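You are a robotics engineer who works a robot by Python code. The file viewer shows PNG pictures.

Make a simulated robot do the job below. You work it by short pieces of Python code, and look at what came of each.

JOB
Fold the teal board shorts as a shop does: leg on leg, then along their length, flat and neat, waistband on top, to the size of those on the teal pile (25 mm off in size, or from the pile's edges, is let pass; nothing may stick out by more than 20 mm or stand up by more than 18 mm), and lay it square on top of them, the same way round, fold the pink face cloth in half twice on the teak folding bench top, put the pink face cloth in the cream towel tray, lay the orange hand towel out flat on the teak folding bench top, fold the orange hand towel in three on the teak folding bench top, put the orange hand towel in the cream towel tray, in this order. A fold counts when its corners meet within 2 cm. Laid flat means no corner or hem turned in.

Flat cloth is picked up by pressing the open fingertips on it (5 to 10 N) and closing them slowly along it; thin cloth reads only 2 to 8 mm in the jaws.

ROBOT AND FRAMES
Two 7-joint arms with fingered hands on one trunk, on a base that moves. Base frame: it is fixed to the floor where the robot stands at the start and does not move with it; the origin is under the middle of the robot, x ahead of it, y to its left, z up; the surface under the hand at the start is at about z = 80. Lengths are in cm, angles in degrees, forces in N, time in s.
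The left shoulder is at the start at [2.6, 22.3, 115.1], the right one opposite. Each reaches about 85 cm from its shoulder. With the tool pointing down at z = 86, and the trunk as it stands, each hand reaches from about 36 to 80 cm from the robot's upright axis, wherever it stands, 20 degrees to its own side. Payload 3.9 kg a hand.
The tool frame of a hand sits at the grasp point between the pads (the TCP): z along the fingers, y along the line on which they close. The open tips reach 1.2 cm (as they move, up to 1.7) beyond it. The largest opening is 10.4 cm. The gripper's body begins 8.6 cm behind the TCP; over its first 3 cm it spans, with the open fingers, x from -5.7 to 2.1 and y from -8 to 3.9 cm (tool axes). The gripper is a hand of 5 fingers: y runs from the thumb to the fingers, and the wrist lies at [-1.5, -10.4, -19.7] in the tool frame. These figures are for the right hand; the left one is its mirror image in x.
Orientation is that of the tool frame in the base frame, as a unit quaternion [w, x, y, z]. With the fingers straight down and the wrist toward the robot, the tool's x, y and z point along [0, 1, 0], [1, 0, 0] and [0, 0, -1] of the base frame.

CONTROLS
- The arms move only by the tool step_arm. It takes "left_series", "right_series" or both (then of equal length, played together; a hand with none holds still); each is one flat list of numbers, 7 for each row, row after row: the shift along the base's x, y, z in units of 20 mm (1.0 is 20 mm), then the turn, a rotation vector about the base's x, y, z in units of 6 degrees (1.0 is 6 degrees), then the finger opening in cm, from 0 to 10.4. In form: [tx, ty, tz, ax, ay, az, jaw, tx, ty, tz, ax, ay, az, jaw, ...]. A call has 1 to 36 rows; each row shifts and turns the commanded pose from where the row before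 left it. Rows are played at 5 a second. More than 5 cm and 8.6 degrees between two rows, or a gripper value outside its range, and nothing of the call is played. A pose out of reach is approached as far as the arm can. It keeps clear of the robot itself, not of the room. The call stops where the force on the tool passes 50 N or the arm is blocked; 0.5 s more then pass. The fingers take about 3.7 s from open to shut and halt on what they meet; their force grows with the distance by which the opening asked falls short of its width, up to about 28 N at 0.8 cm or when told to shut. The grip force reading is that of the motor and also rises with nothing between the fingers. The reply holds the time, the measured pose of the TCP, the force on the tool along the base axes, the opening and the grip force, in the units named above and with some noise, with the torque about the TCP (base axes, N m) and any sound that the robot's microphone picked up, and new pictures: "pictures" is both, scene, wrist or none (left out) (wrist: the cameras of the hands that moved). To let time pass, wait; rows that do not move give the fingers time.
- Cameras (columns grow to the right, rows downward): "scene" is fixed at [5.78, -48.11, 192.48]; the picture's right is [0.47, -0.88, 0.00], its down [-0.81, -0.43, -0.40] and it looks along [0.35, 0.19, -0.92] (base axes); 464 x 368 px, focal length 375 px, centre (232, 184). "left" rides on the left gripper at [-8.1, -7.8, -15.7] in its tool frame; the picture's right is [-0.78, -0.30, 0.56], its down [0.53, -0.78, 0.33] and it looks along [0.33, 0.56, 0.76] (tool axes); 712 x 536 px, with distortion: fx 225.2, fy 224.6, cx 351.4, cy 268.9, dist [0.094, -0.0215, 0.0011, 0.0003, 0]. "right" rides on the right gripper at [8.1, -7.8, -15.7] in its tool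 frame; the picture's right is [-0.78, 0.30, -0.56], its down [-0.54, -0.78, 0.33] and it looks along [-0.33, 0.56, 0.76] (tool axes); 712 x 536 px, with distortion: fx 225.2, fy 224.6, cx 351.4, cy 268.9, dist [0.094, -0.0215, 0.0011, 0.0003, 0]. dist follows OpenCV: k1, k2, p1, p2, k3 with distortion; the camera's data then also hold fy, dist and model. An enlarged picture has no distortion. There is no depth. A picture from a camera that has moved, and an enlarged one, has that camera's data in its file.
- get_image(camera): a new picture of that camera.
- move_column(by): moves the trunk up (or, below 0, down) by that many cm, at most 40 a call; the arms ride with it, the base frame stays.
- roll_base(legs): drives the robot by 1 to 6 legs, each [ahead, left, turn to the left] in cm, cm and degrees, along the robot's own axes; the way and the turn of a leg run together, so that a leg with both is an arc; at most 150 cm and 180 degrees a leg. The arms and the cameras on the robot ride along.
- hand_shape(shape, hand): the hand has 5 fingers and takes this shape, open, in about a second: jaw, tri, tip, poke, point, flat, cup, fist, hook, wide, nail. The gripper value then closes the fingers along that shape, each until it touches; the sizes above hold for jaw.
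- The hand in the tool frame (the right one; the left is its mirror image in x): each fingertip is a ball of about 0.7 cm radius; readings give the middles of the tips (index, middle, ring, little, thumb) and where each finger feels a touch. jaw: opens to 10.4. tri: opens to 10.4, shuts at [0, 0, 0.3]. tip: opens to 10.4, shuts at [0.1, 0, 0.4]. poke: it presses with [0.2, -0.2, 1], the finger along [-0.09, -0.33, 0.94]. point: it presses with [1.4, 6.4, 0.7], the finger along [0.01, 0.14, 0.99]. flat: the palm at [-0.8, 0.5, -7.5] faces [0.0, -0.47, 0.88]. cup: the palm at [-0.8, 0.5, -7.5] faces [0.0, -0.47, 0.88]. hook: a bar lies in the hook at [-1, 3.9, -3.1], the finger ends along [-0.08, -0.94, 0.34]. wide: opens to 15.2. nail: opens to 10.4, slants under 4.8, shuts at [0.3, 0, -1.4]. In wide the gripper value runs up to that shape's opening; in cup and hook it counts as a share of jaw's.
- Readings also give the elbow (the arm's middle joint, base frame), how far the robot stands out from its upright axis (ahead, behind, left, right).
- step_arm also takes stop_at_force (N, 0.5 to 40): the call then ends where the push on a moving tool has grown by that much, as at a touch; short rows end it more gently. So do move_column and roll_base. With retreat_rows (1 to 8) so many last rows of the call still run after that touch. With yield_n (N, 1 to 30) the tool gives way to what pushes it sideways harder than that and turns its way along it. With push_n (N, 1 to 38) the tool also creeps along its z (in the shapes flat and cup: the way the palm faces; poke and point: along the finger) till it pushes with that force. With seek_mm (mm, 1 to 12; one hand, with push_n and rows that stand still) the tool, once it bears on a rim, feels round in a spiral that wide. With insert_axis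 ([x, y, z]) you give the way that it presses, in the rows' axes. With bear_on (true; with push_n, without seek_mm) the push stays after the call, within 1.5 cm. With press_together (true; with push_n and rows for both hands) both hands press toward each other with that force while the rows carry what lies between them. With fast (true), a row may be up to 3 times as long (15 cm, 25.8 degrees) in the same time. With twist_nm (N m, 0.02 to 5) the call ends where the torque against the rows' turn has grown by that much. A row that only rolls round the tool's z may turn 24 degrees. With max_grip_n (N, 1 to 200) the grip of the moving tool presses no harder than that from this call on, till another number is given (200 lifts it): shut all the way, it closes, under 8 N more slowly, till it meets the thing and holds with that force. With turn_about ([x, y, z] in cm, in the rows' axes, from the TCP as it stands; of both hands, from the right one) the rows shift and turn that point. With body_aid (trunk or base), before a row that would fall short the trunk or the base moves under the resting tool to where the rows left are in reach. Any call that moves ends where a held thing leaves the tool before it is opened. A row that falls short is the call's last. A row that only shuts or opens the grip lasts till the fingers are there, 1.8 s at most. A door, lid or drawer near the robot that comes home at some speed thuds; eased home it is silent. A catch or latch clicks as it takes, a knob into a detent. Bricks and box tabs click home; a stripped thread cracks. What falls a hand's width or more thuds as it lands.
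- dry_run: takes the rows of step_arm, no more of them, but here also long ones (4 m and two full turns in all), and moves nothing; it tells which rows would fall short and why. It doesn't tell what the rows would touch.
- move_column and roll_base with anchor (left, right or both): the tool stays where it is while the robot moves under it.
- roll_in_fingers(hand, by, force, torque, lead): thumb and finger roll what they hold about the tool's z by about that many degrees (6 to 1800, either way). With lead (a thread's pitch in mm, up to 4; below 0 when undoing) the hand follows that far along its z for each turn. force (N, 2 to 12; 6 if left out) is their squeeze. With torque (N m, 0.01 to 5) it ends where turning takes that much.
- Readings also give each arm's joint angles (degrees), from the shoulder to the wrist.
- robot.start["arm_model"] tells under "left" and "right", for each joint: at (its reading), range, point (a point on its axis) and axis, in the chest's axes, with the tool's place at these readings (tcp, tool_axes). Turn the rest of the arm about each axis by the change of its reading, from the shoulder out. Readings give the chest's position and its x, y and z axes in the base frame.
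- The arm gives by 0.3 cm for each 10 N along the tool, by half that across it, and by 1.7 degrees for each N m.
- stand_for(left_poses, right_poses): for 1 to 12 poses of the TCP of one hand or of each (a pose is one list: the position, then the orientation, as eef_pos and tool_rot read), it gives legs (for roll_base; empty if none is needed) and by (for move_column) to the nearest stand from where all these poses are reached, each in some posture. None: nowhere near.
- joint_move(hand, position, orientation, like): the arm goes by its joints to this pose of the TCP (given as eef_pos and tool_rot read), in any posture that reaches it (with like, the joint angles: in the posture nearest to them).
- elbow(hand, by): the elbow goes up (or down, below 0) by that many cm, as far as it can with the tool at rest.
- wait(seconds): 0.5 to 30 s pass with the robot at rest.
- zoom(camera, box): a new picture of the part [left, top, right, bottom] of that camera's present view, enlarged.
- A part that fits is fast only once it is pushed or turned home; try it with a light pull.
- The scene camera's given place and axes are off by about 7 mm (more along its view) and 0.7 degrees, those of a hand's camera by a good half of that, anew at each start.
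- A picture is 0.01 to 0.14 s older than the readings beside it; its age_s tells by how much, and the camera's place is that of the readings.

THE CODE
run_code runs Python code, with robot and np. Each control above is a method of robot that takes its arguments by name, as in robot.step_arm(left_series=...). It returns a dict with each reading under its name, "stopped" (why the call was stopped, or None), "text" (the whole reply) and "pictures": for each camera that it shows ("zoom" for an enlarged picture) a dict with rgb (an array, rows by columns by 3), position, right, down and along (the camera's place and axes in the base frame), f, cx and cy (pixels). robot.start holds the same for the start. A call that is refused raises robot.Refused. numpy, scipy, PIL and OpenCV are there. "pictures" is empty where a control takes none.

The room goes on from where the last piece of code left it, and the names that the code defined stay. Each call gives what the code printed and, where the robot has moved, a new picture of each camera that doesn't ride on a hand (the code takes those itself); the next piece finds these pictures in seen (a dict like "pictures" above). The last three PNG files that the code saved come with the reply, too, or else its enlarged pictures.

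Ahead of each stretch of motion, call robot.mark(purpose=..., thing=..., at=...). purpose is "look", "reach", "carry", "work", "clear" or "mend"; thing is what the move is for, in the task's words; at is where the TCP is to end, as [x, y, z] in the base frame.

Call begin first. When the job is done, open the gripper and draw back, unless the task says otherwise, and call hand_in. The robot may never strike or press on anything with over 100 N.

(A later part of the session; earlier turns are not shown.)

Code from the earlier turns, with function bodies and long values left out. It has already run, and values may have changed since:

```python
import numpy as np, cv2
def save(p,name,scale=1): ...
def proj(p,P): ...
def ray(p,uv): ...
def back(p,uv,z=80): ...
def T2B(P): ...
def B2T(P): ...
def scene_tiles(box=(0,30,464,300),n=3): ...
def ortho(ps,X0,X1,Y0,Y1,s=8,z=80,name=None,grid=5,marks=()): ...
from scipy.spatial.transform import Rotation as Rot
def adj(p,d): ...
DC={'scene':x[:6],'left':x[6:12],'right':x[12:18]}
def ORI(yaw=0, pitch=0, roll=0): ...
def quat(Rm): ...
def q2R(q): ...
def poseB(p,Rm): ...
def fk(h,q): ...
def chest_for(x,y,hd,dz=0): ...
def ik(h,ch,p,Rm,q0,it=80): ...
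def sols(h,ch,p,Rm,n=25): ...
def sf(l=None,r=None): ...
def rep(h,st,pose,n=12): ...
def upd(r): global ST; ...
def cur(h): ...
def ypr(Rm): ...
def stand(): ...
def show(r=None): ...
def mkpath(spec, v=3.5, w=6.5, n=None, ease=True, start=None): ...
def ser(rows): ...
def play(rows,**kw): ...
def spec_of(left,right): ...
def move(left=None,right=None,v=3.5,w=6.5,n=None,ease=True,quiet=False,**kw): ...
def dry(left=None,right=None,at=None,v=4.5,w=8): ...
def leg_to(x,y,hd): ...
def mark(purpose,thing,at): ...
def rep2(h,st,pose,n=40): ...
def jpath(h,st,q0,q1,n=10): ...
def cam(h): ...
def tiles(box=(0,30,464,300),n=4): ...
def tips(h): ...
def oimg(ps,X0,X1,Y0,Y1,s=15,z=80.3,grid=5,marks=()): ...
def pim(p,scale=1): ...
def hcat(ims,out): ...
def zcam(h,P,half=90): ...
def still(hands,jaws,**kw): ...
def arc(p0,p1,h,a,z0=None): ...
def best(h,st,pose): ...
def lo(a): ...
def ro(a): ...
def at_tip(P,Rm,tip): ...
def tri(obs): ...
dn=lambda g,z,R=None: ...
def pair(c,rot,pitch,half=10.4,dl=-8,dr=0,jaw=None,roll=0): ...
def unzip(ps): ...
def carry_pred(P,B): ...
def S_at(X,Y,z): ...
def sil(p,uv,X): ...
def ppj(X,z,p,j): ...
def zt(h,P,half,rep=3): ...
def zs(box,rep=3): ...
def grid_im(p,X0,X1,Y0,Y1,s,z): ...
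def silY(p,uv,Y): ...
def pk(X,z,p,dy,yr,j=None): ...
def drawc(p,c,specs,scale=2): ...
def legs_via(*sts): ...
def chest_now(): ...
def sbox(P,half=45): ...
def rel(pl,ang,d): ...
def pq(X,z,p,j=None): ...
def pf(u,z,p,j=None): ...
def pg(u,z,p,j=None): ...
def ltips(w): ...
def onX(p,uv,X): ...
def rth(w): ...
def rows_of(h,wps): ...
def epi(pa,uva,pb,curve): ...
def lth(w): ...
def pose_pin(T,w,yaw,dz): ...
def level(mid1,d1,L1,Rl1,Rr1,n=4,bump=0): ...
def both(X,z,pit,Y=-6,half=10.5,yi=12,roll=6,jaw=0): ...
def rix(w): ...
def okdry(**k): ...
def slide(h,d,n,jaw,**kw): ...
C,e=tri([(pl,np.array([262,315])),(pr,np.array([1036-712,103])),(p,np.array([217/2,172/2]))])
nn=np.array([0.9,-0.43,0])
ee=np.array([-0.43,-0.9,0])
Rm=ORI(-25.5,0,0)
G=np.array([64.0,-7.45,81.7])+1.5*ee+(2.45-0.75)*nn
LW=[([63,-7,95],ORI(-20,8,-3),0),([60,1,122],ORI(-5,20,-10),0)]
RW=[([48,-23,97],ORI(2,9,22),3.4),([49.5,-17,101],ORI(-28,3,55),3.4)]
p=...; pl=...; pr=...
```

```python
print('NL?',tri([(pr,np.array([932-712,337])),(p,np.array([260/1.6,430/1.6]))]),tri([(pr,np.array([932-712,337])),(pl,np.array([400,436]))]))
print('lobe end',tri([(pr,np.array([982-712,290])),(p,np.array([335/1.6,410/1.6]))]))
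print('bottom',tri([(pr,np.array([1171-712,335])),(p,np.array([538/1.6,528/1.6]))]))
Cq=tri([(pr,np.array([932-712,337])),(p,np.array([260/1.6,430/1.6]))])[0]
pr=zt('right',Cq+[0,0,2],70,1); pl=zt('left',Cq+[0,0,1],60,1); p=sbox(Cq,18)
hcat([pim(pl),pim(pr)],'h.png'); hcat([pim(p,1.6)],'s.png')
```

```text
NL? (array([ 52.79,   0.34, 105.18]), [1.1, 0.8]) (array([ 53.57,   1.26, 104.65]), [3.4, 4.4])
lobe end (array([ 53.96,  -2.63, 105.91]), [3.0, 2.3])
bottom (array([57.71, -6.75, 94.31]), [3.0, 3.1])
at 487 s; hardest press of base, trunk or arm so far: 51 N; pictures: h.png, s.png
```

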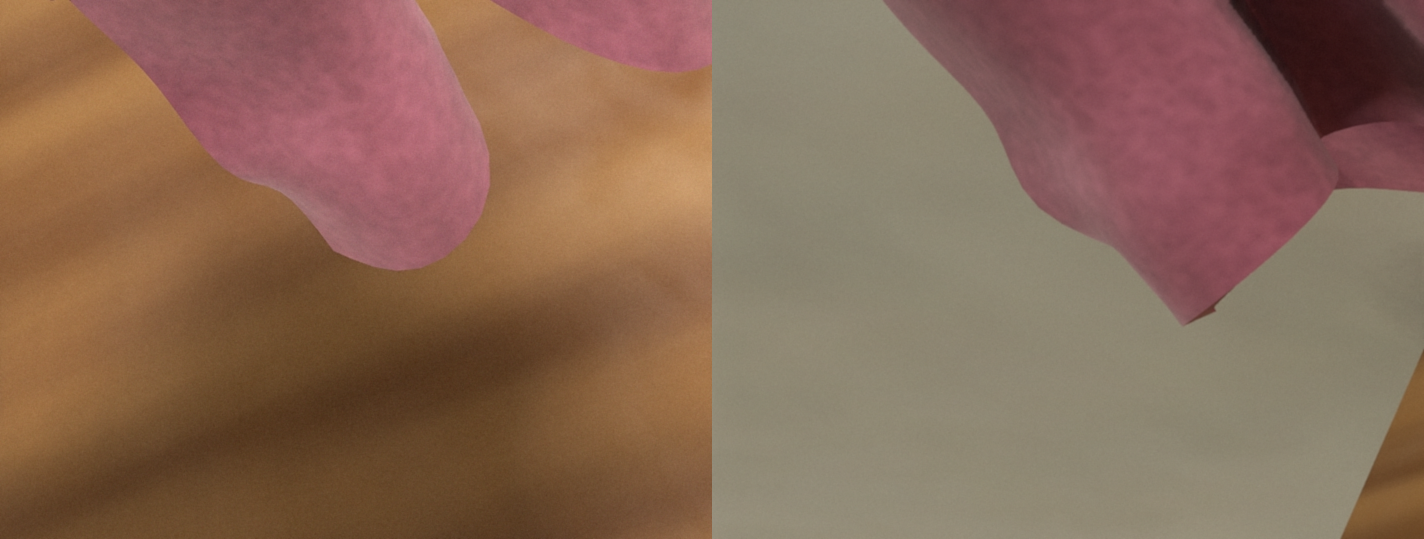

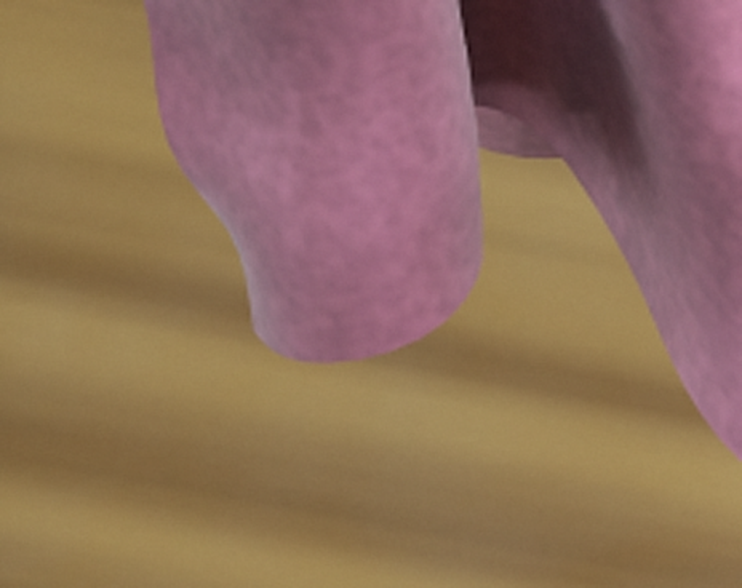

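```python
pL=cur('left')[0]; Rz=Rot.from_euler('z',25,degrees=True).as_matrix(); pL1=pL+[1.5,-3,0]
G=pL1+Rz@(np.array([53.6,-0.9,106.5])-pL); Rm=ORI(-55,0,72); print(G)
LW=[(pL1,ORI(20,19,-10),0)]; RW=[(G-Rm[:,2]*5.5,Rm,4.8)]
if okdry(left=LW,right=RW) and okdry(right=RW+[(G,Rm)]):
    mark('mend','pink face cloth',G)
    move(left=LW,right=RW,v=2.0,w=4.5)
    pl=zt('left',G,70,1); pr=zt('right',G,80,1); hcat([pim(pl),pim(pr)],'h.png'); p=sbox(G,22); hcat([pim(p,1.6)],'s.png')
```

```text
[ 56.56  -6.37 106.5 ]
stopped: None
t 489.6 stand [  0.76 -11.91   8.4 ] chest z 115.66
left [ 61.36  -1.79 121.63] ypr [20.1 19.1 -9.9] w 0.7 gf 13.9 F [-0.6 -0.3 -0.4] elb [ 28.  22. 130.] q [119  16 -89  81  61 -80  80]
right [ 52.34  -9.46 108.19] ypr [-55.    0.3  72.1] w 4.7 gf 0.1 F [ 0.9 -0.5 -0.2] elb [ 36. -40. 103.] q [  67   22  -71  126   -8 -113  152]
at 491 s; hardest press of base, trunk or arm so far: 51 N; pictures: scene, h.png, s.png
```

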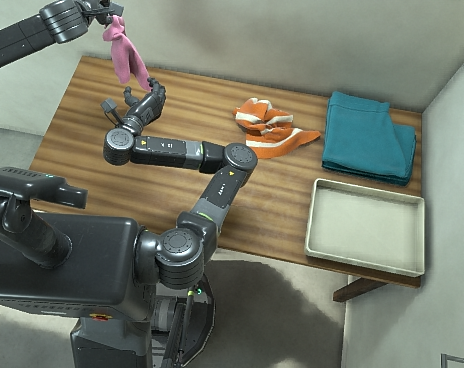

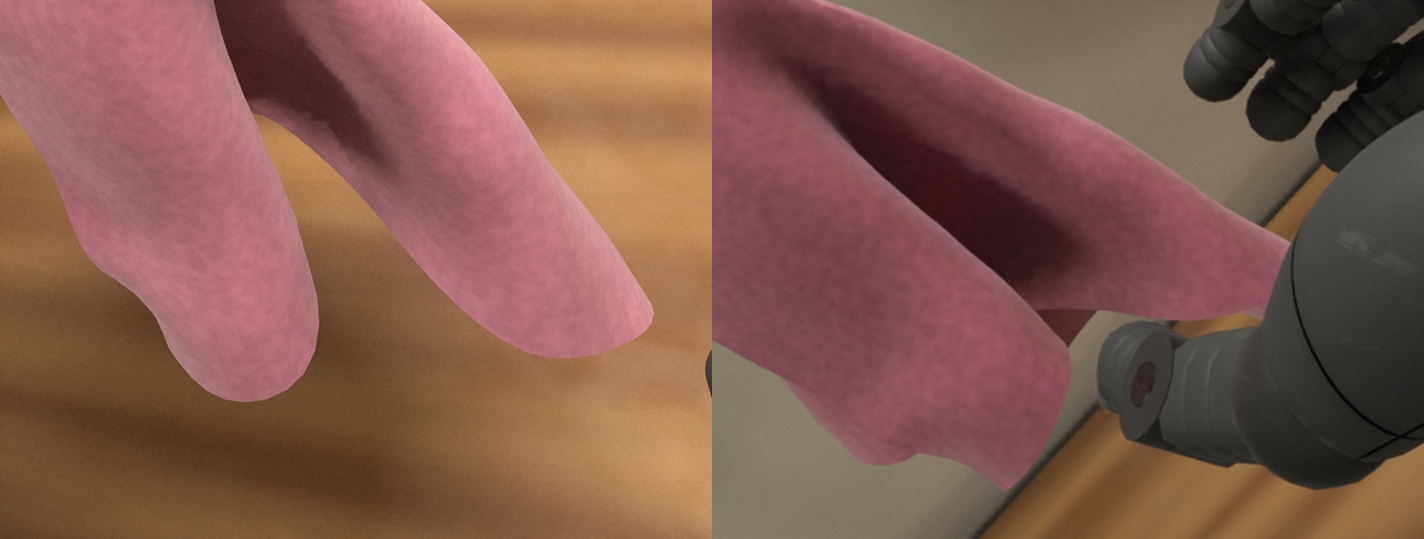

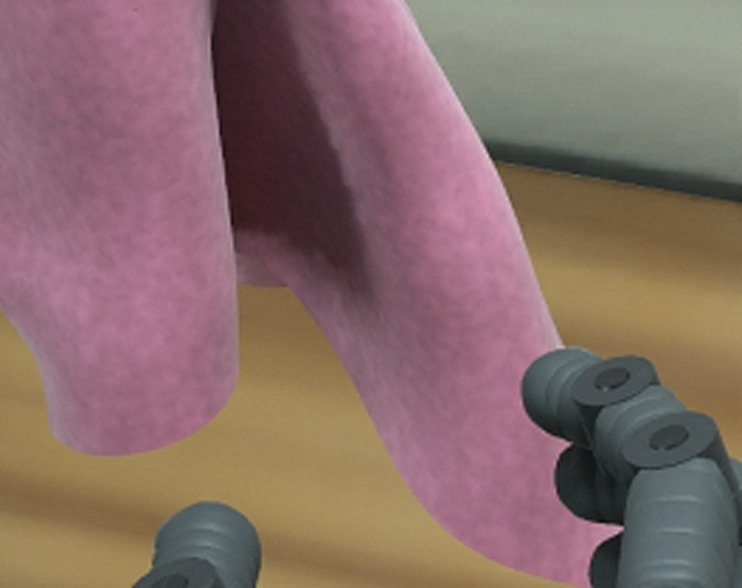

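```python
a_,e1=tri([(pr,np.array([1005-712,490])),(p,np.array([52/1.6,432/1.6])),(pl,np.array([172,360]))])
b_,e2=tri([(pr,np.array([1070-712,352])),(p,np.array([237/1.6,385/1.6])),(pl,np.array([318,320]))])
print(a_,e1,b_,e2,np.linalg.norm(a_-b_))
G=(a_+b_)/2+[0,0,1.7]+Rm[:,2]*np.array([1,1,0])*0.25; print(G)
RW=[(G-Rm[:,2]*3.5,Rm,4.8),(G,Rm,4.6)]
if np.linalg.norm(G-[56.5,-5,106.5])<3.5 and okdry(right=RW):
    move(right=RW,v=1.8,quiet=True)
    r=still(['right'],[3.9,3.2,2.5,1.8,1.2,0.6,0,0],max_grip_n=13); show(r)
    pl=zt('left',G,70,1); pr=zt('right',G,80,1); hcat([pim(pl),pim(pr)],'h.png')
```

```text
[ 55.24  -2.01 104.49] [4.0, 1.9, 2.6] [ 56.1   -5.13 105.25] [3.9, 4.8, 6.0] 3.3250104662537336
[ 55.86  -3.44 106.57]
stopped: None
t 496.7 stand [  0.76 -11.91   8.4 ] chest z 115.55
left [ 61.36  -1.75 121.64] ypr [20.  19.1 -9.9] w 0.7 gf 14.2 F [-0.6 -0.4 -0.3] elb [ 28.  22. 129.] q [119  16 -89  81  61 -80  80]
right [ 55.83  -3.36 106.6 ] ypr [-54.8  -0.2  72.1] w 1.63 gf 13.2 F [ 0.4 -0.2 -0.1] elb [ 35. -34.  99.] q [  62   10  -66  111  -16 -105  146]
at 497 s; hardest press of base, trunk or arm so far: 51 N; pictures: scene, h.png
```

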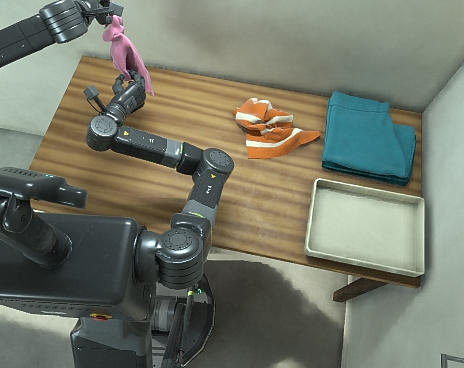

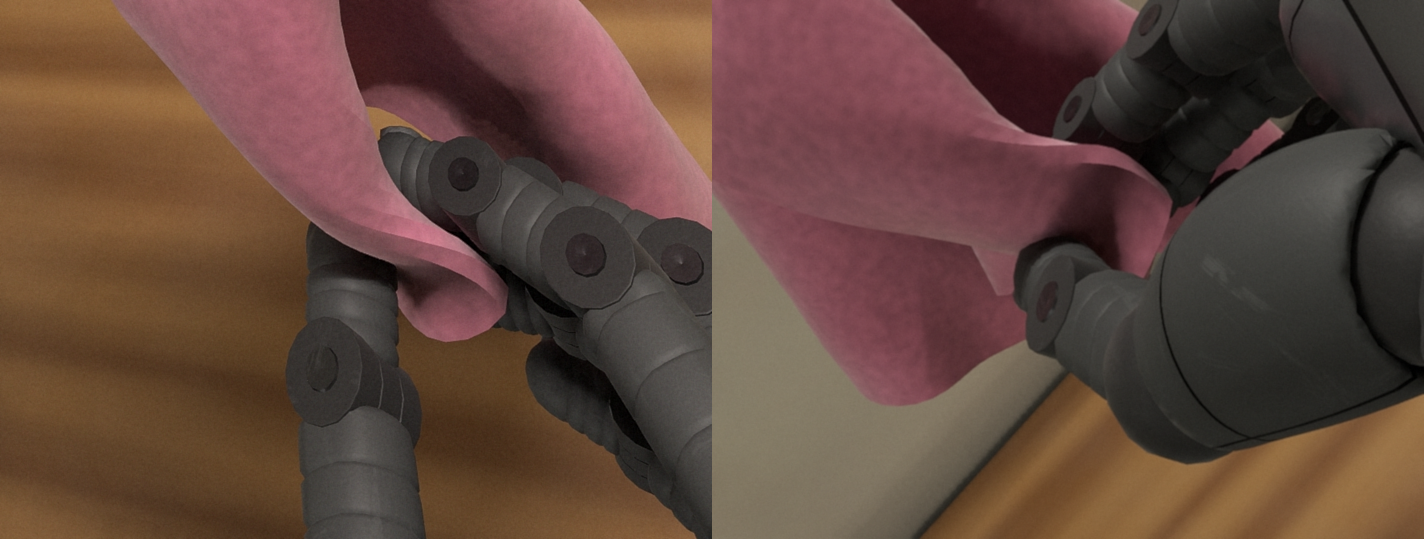

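```python
LW,RW=level([66,-8,112],[0,1,0],18.5,ORI(-20,12,-8),ORI(20,12,8))
if okdry(left=LW,right=RW):
    mark('mend','pink face cloth',LW[-1][0])
    move(left=LW,right=RW,v=2.8,w=7.5)
    pl=zt('left',[66,-8,101],230,1); pr=zt('right',[66,-8,101],230,1)
    hcat([pim(pl),pim(pr)],'h.png'); p=sbox([66,-8,101],55); hcat([pim(p,1.8)],'s.png')
```

```text
stopped: None
t 501.5 stand [  0.76 -11.91   8.4 ] chest z 115.55
left [ 66.01   1.24 112.04] ypr [-19.7  12.2  -8.2] w 0.7 gf 13.4 F [-0.3 -1.  -0.1] elb [ 29.  26. 121.] q [102  23 -80  66  85 -56  20]
right [ 66.04 -17.33 111.99] ypr [20.  11.8  7.8] w 1.02 gf 13.4 F [ 0.7  0.  -0.2] elb [ 36. -48. 117.] q [ 94  37 -66  84  66 -70  36]
at 503 s; hardest press of base, trunk or arm so far: 51 N; pictures: scene, h.png, s.png
```

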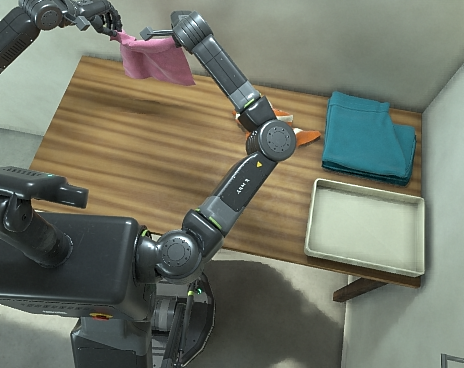

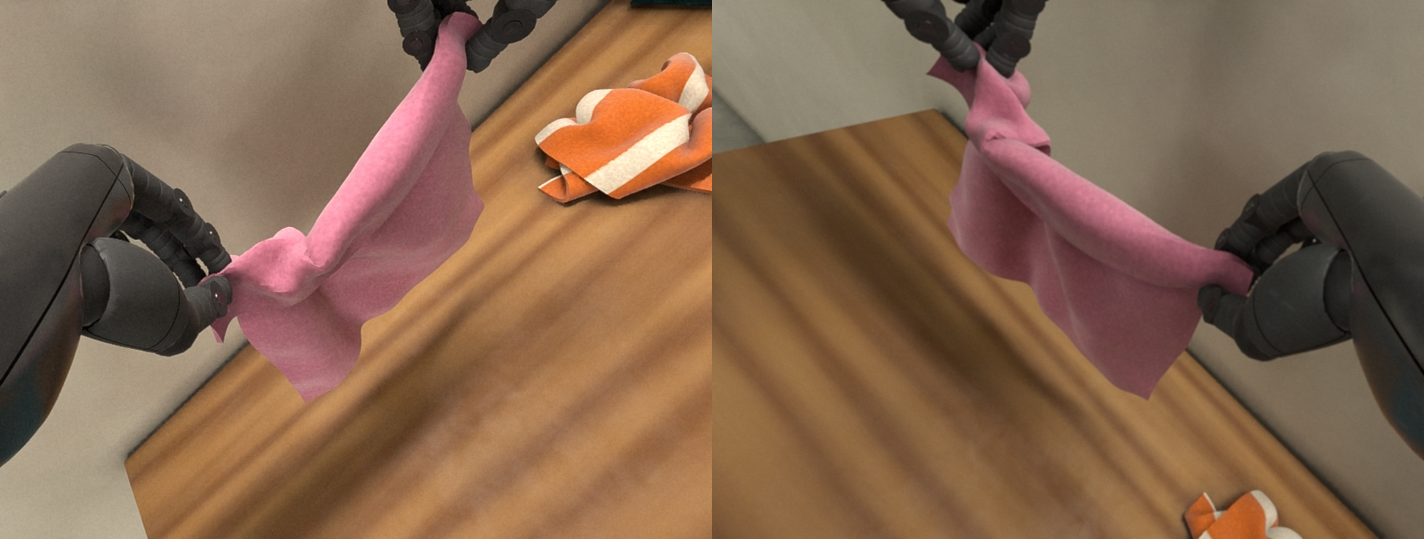

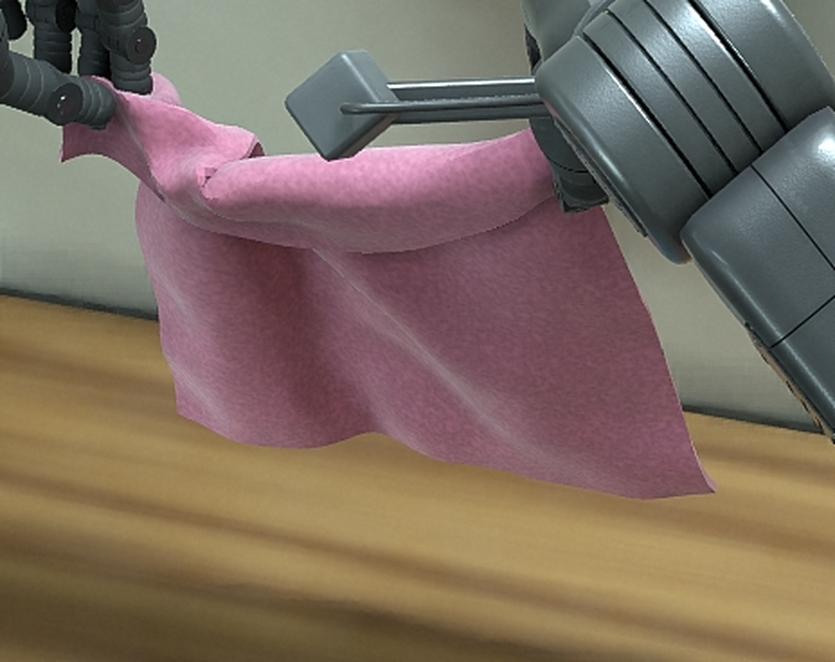

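```python
def b2(X,z,pit,roll=6,jaw=0,half=9.2,yi=20): return both(X,z,pit,Y=-8,half=half,yi=yi,roll=roll,jaw=jaw)
W=[b2(68,104,10),b2(63,97,10),b2(54,90.5,6),b2(45,86.5,-3,4),b2(44.5,84.5,-9,2),b2(46.8,82.4,-14,0)]
LW=[a for a,b in W]; RW=[b for a,b in W]
if okdry(left=LW,right=RW):
    mark('mend','pink face cloth',LW[-1][0])
    move(left=LW,right=RW,v=2.4,w=7)
    pl=zt('left',[52,-6,81],200,1); pr=zt('right',[52,-10,81],200,1)
    hcat([pim(pl),pim(pr)],'h.png'); p=sbox([56,-8,81],46); hcat([pim(p,2),oimg([p],38,74,-26,10,s=20,z=80.5,grid=4)],'s.png')
```

```text
stopped: None
t 508.0 stand [  0.76 -11.91   8.4 ] chest z 115.67
left [46.77  1.14 82.32] ypr [-20.3 -14.1  -0.1] w 0.64 gf 13.5 F [-0.5 -0.7  1.3] elb [ 27.  30. 111.] q [ 84  31 -99 100  63 -62  48]
right [ 46.75 -17.19  82.52] ypr [ 20.  -14.1   0.2] w 0.77 gf 12.9 F [ 0.9 -0.   0.4] elb [ 34. -50. 105.] q [ 69  40 -81 110  51 -77  60]
at 508 s; hardest press of base, trunk or arm so far: 51 N; pictures: scene, h.png, s.png
```

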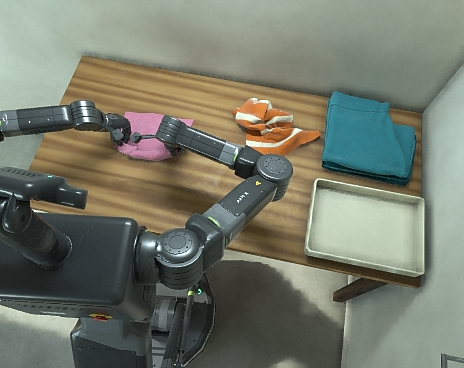

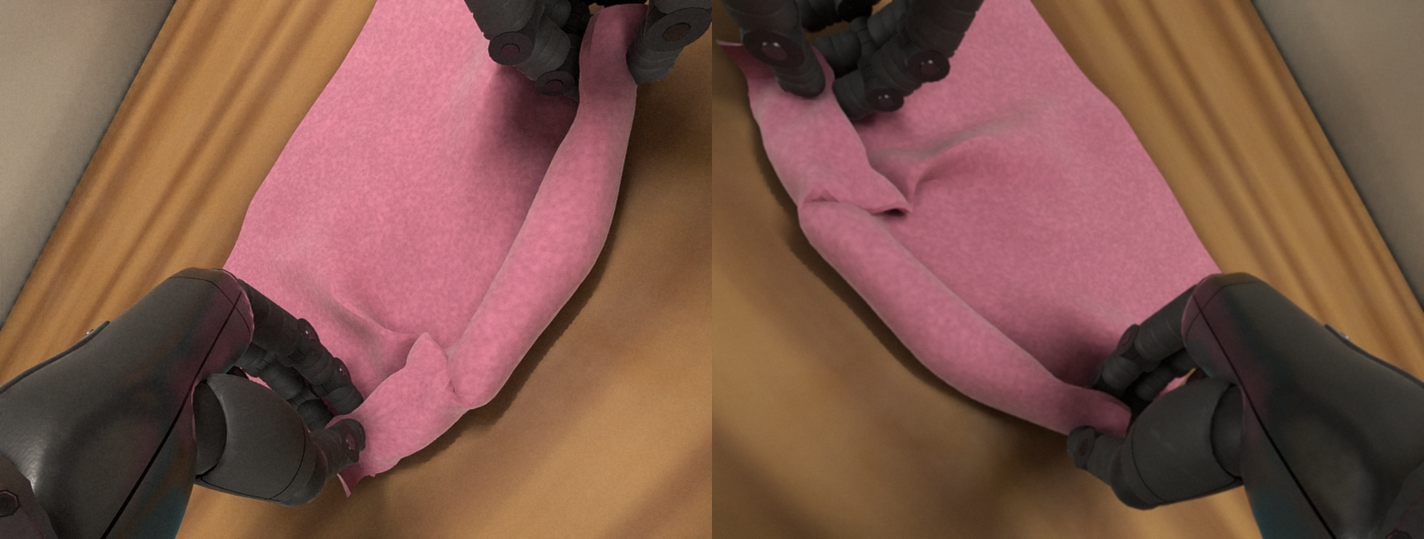

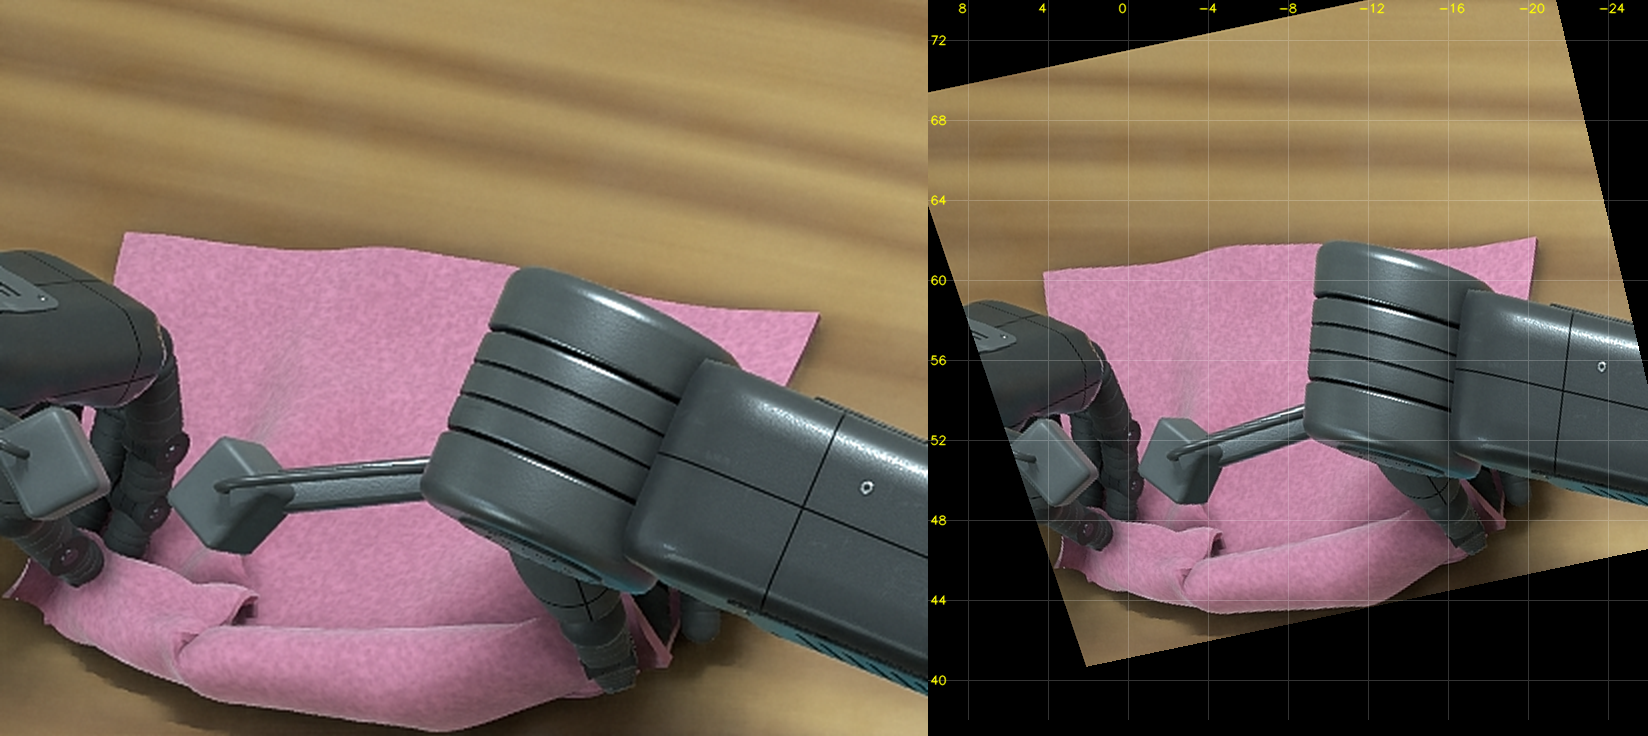

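```python
print(cur('left'),cur('right'))
```

```text
(array([46.77,  1.14, 82.32]), array([[ 0.35,  0.91, -0.23],
       [ 0.94, -0.34,  0.08],
       [-0.  , -0.24, -0.97]])) (array([ 46.75, -17.19,  82.52]), array([[-0.34,  0.91, -0.23],
       [ 0.94,  0.33, -0.08],
       [ 0.  , -0.24, -0.97]]))
at 508 s; hardest press of base, trunk or arm so far: 51 N; pictures: none, as the robot has not moved
```

```python
pl=zt('left',np.array([48,-4,80.5]),130,2); pr=zt('right',np.array([48,-13,80.5]),130,2)
hcat([pim(pl),pim(pr)],'a.png')
ps=sbox(np.array([52,-8,80.]),55)
hcat([pim(ps,2)],'b.png')
il=robot.get_image(camera='left')['pictures']['left']; ir=robot.get_image(camera='right')['pictures']['right']
hcat([pim(il),pim(ir)],'c.png')
```

```text
at 508 s; hardest press of base, trunk or arm so far: 51 N; pictures: a.png, b.png, c.png
```

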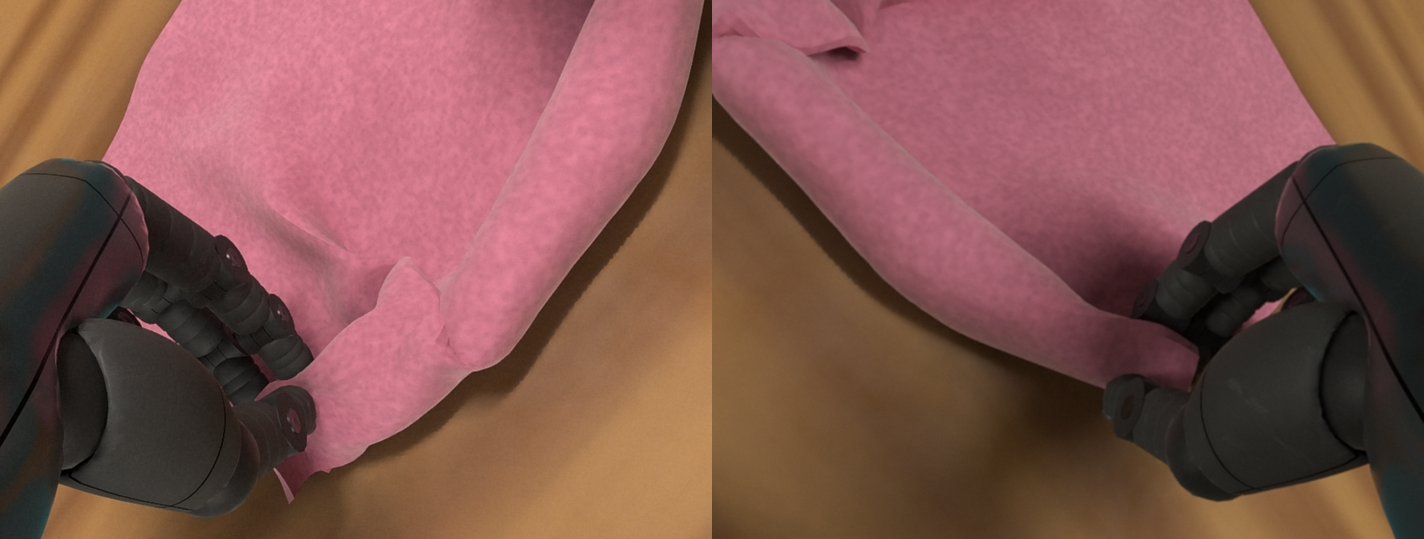

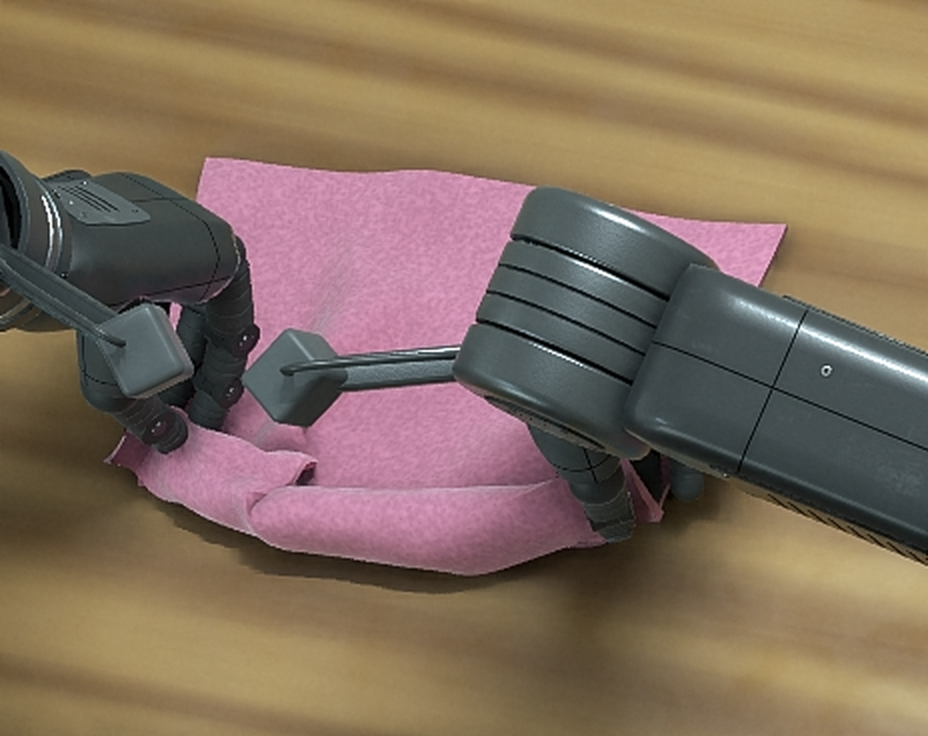

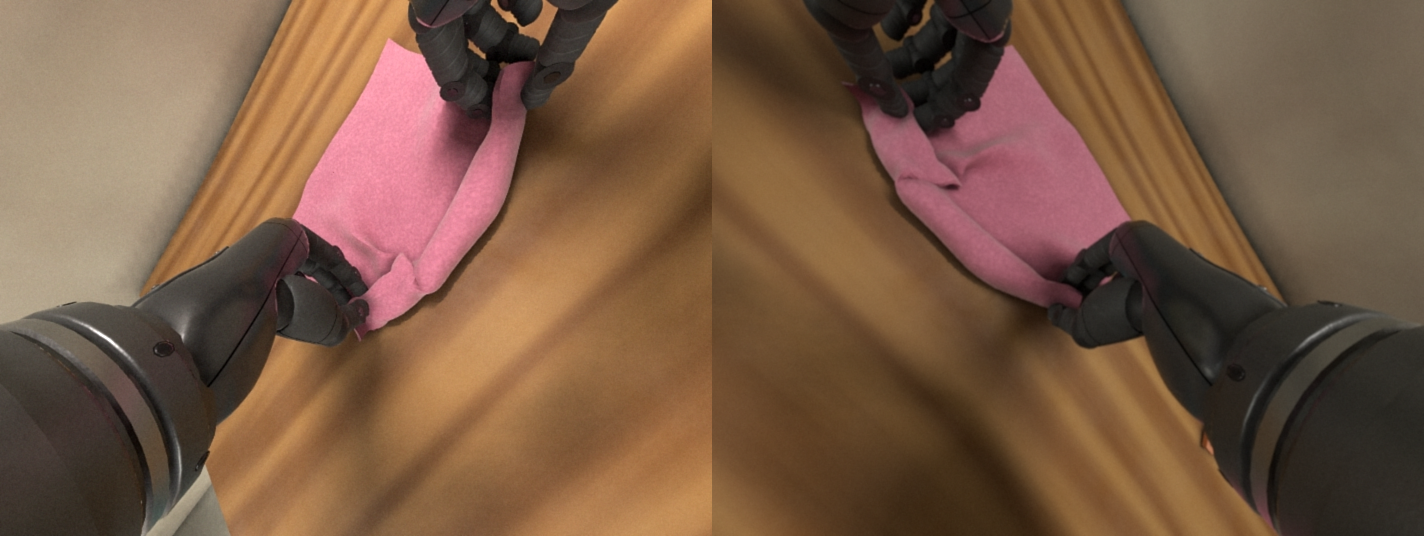

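```python
pl_,Rl_=cur('left'); pr_,Rr_=cur('right')
Lw=[(pl_+[-0.9,0.2,-0.4],ORI(-18,-8,0),1.8),(pl_+[-2.2,0.6,-0.6],ORI(-16,-2,0),4.4),(np.array([42.5,2.0,87.5]),ORI(-14,0,0),4.4)]
Rw=[(pr_+[-0.9,-0.2,-0.5],ORI(18,-8,0),1.8),(pr_+[-2.2,-0.6,-0.7],ORI(16,-2,0),4.4),(np.array([42.5,-19,87.5]),ORI(14,0,0),4.4)]
if okdry(left=Lw,right=Rw):
    mark('clear','pink face cloth',[42.5,2,87.5])
    r=move(left=Lw[:2],right=Rw[:2],n=9,ease=False)
    r=move(left=Lw[2:],right=Rw[2:],v=2)
pl=zt('left',np.array([42,-4,80.5]),150,2); pr=zt('right',np.array([42,-13,80.5]),150,2)
hcat([pim(pl),pim(pr)],'a.png')
ps=sbox(np.array([50,-8,80.]),55)
hcat([pim(ps,2)],'b.png')
```

```text
stopped: None
t 510.2 stand [  0.76 -11.91   8.4 ] chest z 115.67
left [44.54  1.67 81.81] ypr [-16.1  -2.1   0.2] w 4.74 gf 0.1 F [ 0.2 -1.1  2.5] elb [ 23.  33. 109.] q [ 79  38 -99 114  40 -60  65]
right [ 44.57 -17.77  81.78] ypr [16.1 -2.  -0.2] w 4.61 gf 5.1 F [0.8 0.2 0.3] elb [ 31. -52. 103.] q [ 63  44 -83 122  31 -78  73]
stopped: stopped in row 3 (right hand): the held thing left the tool; the commanded pose is now the measured one
t 511.4 stand [  0.75 -11.9    8.4 ] chest z 115.56
left [43.35  1.98 85.01] ypr [-14.7  -0.8   0.3] w 4.35 gf 0.1 F [-0.4 -0.5 -0.2] elb [ 23.  34. 110.] q [ 82  40 -98 119  41 -64  68]
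right [ 43.38 -18.51  85.13] ypr [14.8 -0.7 -0.1] w 4.29 gf 0.0 F [ 0.7 -0.1 -0.2] elb [ 31. -53. 104.] q [ 65  46 -81 129  33 -83  75]
at 511 s; hardest press of base, trunk or arm so far: 51 N; pictures: scene, a.png, b.png
```

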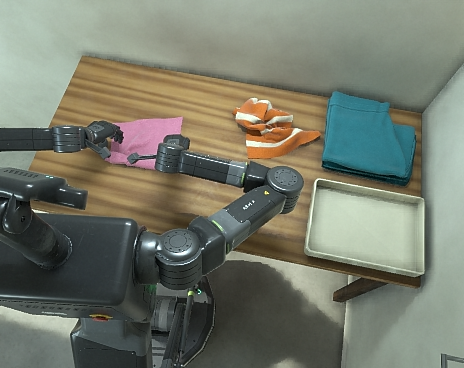

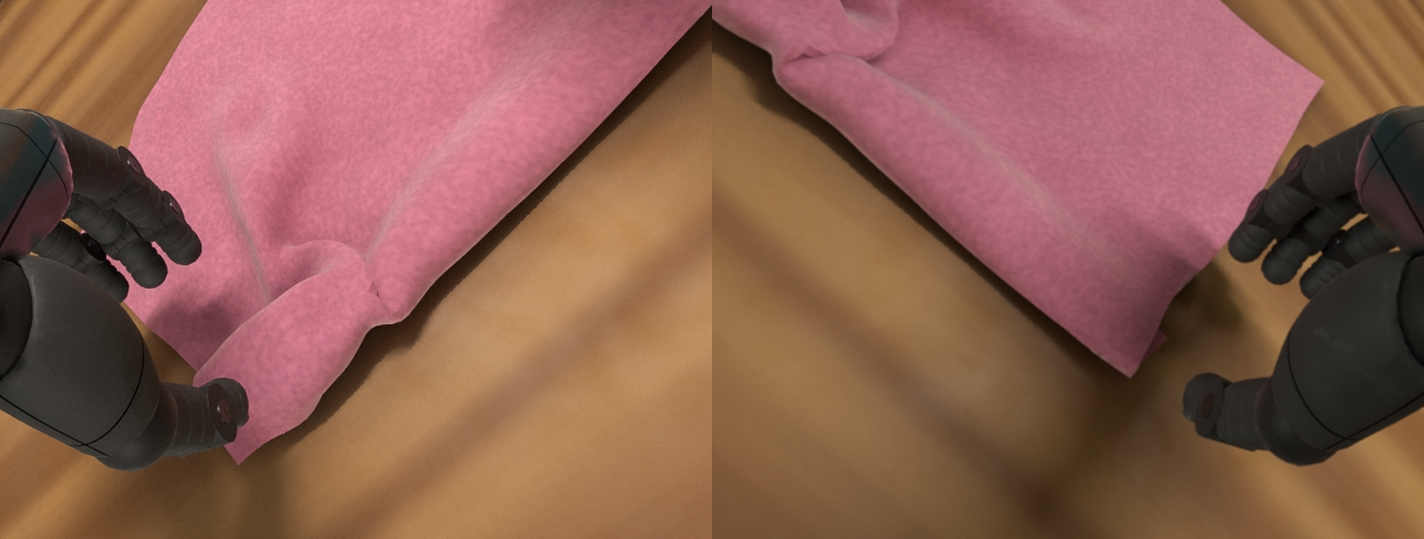

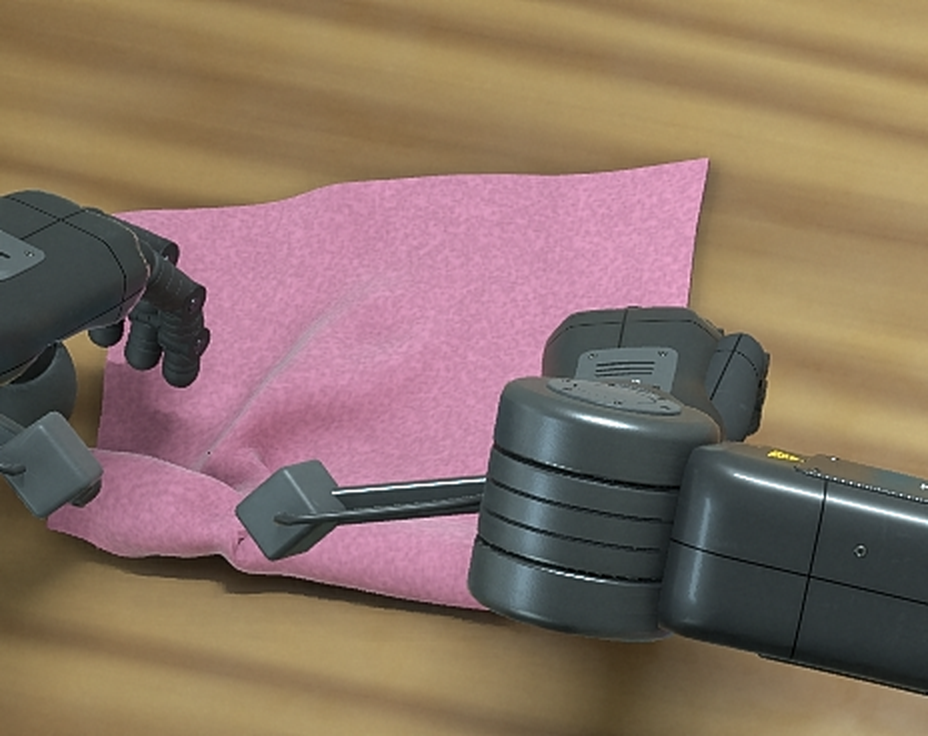

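```python
il=adj(robot.get_image(camera='left')['pictures']['left'],DC['left']); ir=adj(robot.get_image(camera='right')['pictures']['right'],DC['right'])
ps=sbox(np.array([50,-6,80.]),60)
hcat([oimg([ps],32,68,-26,14,s=16),oimg([il],32,68,-26,14,s=16),oimg([ir],32,68,-26,14,s=16)],'a.png')
pl=zt('left',np.array([41,-3,80.5]),70,3); pr=zt('right',np.array([41,-16,80.5]),70,3)
pl2=zt('left',np.array([41,-16,80.5]),50,3); pr2=zt('right',np.array([41,0,80.5]),50,3)
hcat([pim(pl),pim(pr)],'b.png');hcat([pim(pl2),pim(pr2)],'c.png')
```

```text
at 511 s; hardest press of base, trunk or arm so far: 51 N; pictures: a.png, b.png, c.png
```

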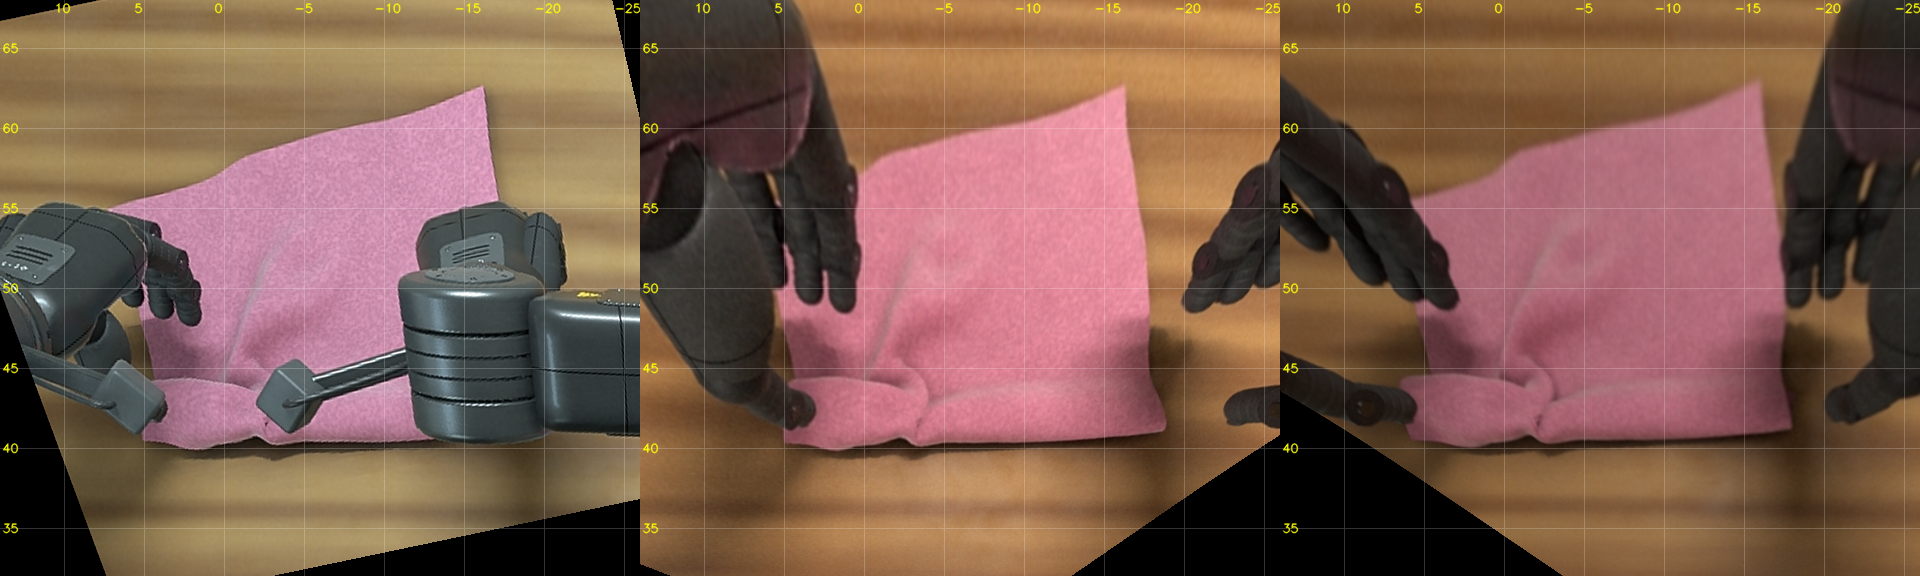

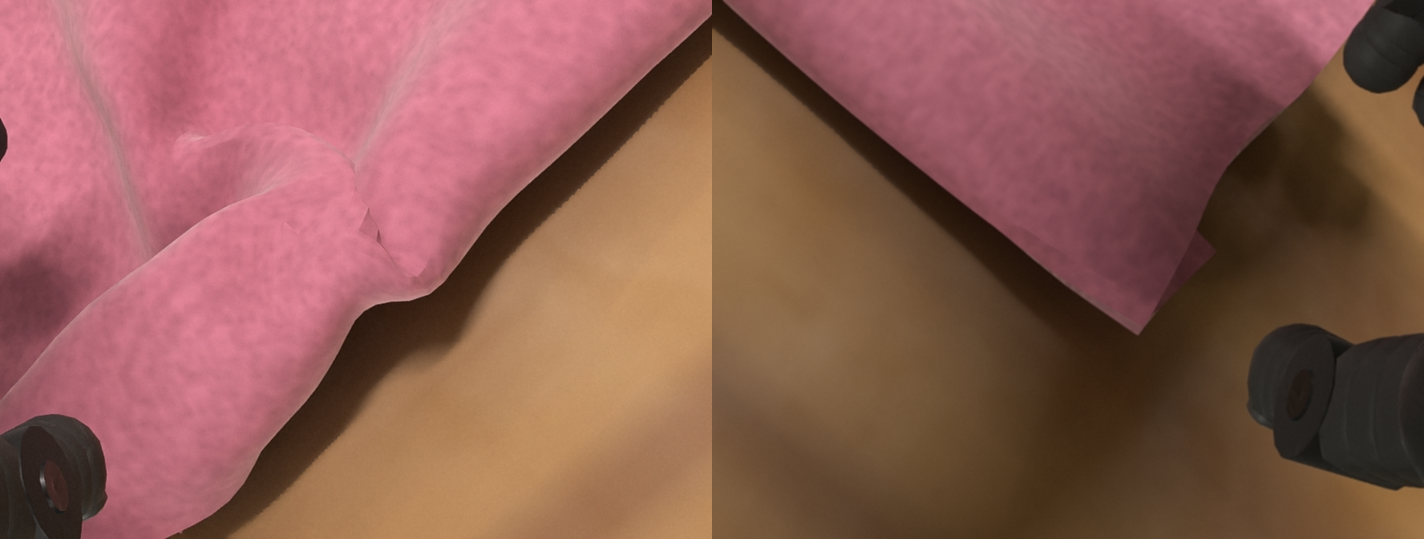

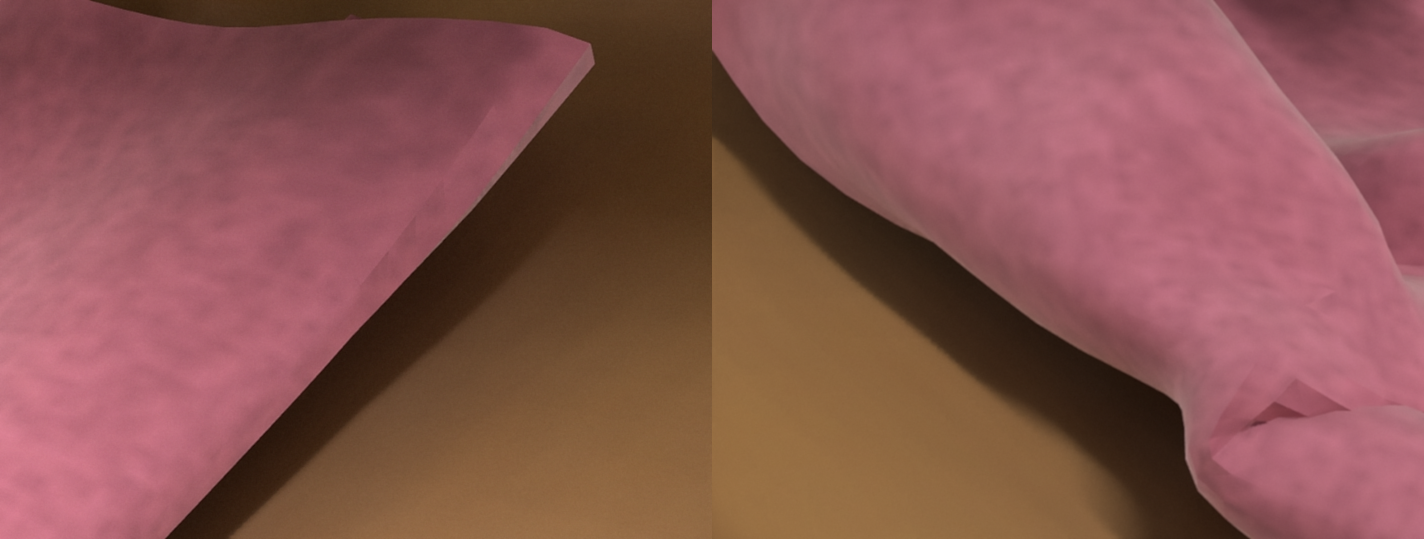

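```python
def edge_grip(C1,C2,inset=2.0,w=3.6,off=0.2,side='far'):
    # C1 left corner, C2 right corner; returns TCP xy for both and the normal's yaw (pointing away from robot)
    C1=np.array(C1,float);C2=np.array(C2,float); e=(C1-C2)/np.linalg.norm(C1-C2); n=np.array([e[1],-e[0]])
    s=(off-(0.7+w/2)) if side=='far' else ((0.79+w/2)-off)
    return C1-e*inset+n*s, C2+e*inset+n*s, np.degrees(np.arctan2(n[1],n[0]))
a,b,yw=edge_grip((54.5,8),(62.7,-16.2)); print(a,b,yw)
Lw=[(np.array([46,3,87.5]),ORI(-8,0,0),4.0),(np.r_[a,86],ORI(yw-12,0,-3),3.6)]
Rw=[(np.array([48,-17.5,87.5]),ORI(19,0,0),4.0),(np.r_[b,86],ORI(yw+12,0,3),3.6)]
if okdry(left=Lw,right=Rw):
    mark('mend','pink face cloth',np.r_[a,81.7])
    r=move(left=Lw,right=Rw,v=3)
pl=zt('left',np.r_[a,80.5],110,2); pr=zt('right',np.r_[b,80.5],110,2)
il=adj(robot.get_image(camera='left')['pictures']['left'],DC['left']); ir=adj(robot.get_image(camera='right')['pictures']['right'],DC['right'])
hcat([oimg([pl],45,66,-4,14,s=28,grid=2),oimg([pr],48,69,-24,-6,s=28,grid=2)],'a.png')
hcat([pim(il),pim(ir)],'b.png')
print(tips('left').round(1),tips('right').round(1))
```

```text
[52.96  5.37] [ 59.88 -15.04] 18.718588978679836
stopped: None
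t 513.6 stand [  0.76 -11.91   8.4 ] chest z 115.56
left [52.92  5.37 85.99] ypr [ 6.8  0.2 -2.9] w 3.62 gf 0.1 F [-0.4 -0.4  0.1] elb [ 25.  31. 110.] q [ 82  35 -94 102  44 -67  77]
right [ 59.86 -15.03  86.01] ypr [30.7 -0.   3.1] w 3.68 gf 0.1 F [ 0.7 -0.1  0.1] elb [ 35. -48. 106.] q [ 73  37 -77  90  56 -57  35]
[[55.5  5.1 85.7]
 [55.3  6.7 85.5]
 [55.2  8.5 86. ]
 [55.3  9.9 86.9]
 [50.2  5.  85.7]] [[ 61.8 -13.2  85.6]
 [ 62.6 -14.6  85.5]
 [ 63.5 -16.   85.9]
 [ 64.5 -17.4  86.9]
 [ 57.6 -16.3  85.7]]
at 514 s; hardest press of base, trunk or arm so far: 51 N; pictures: scene, a.png, b.png
```

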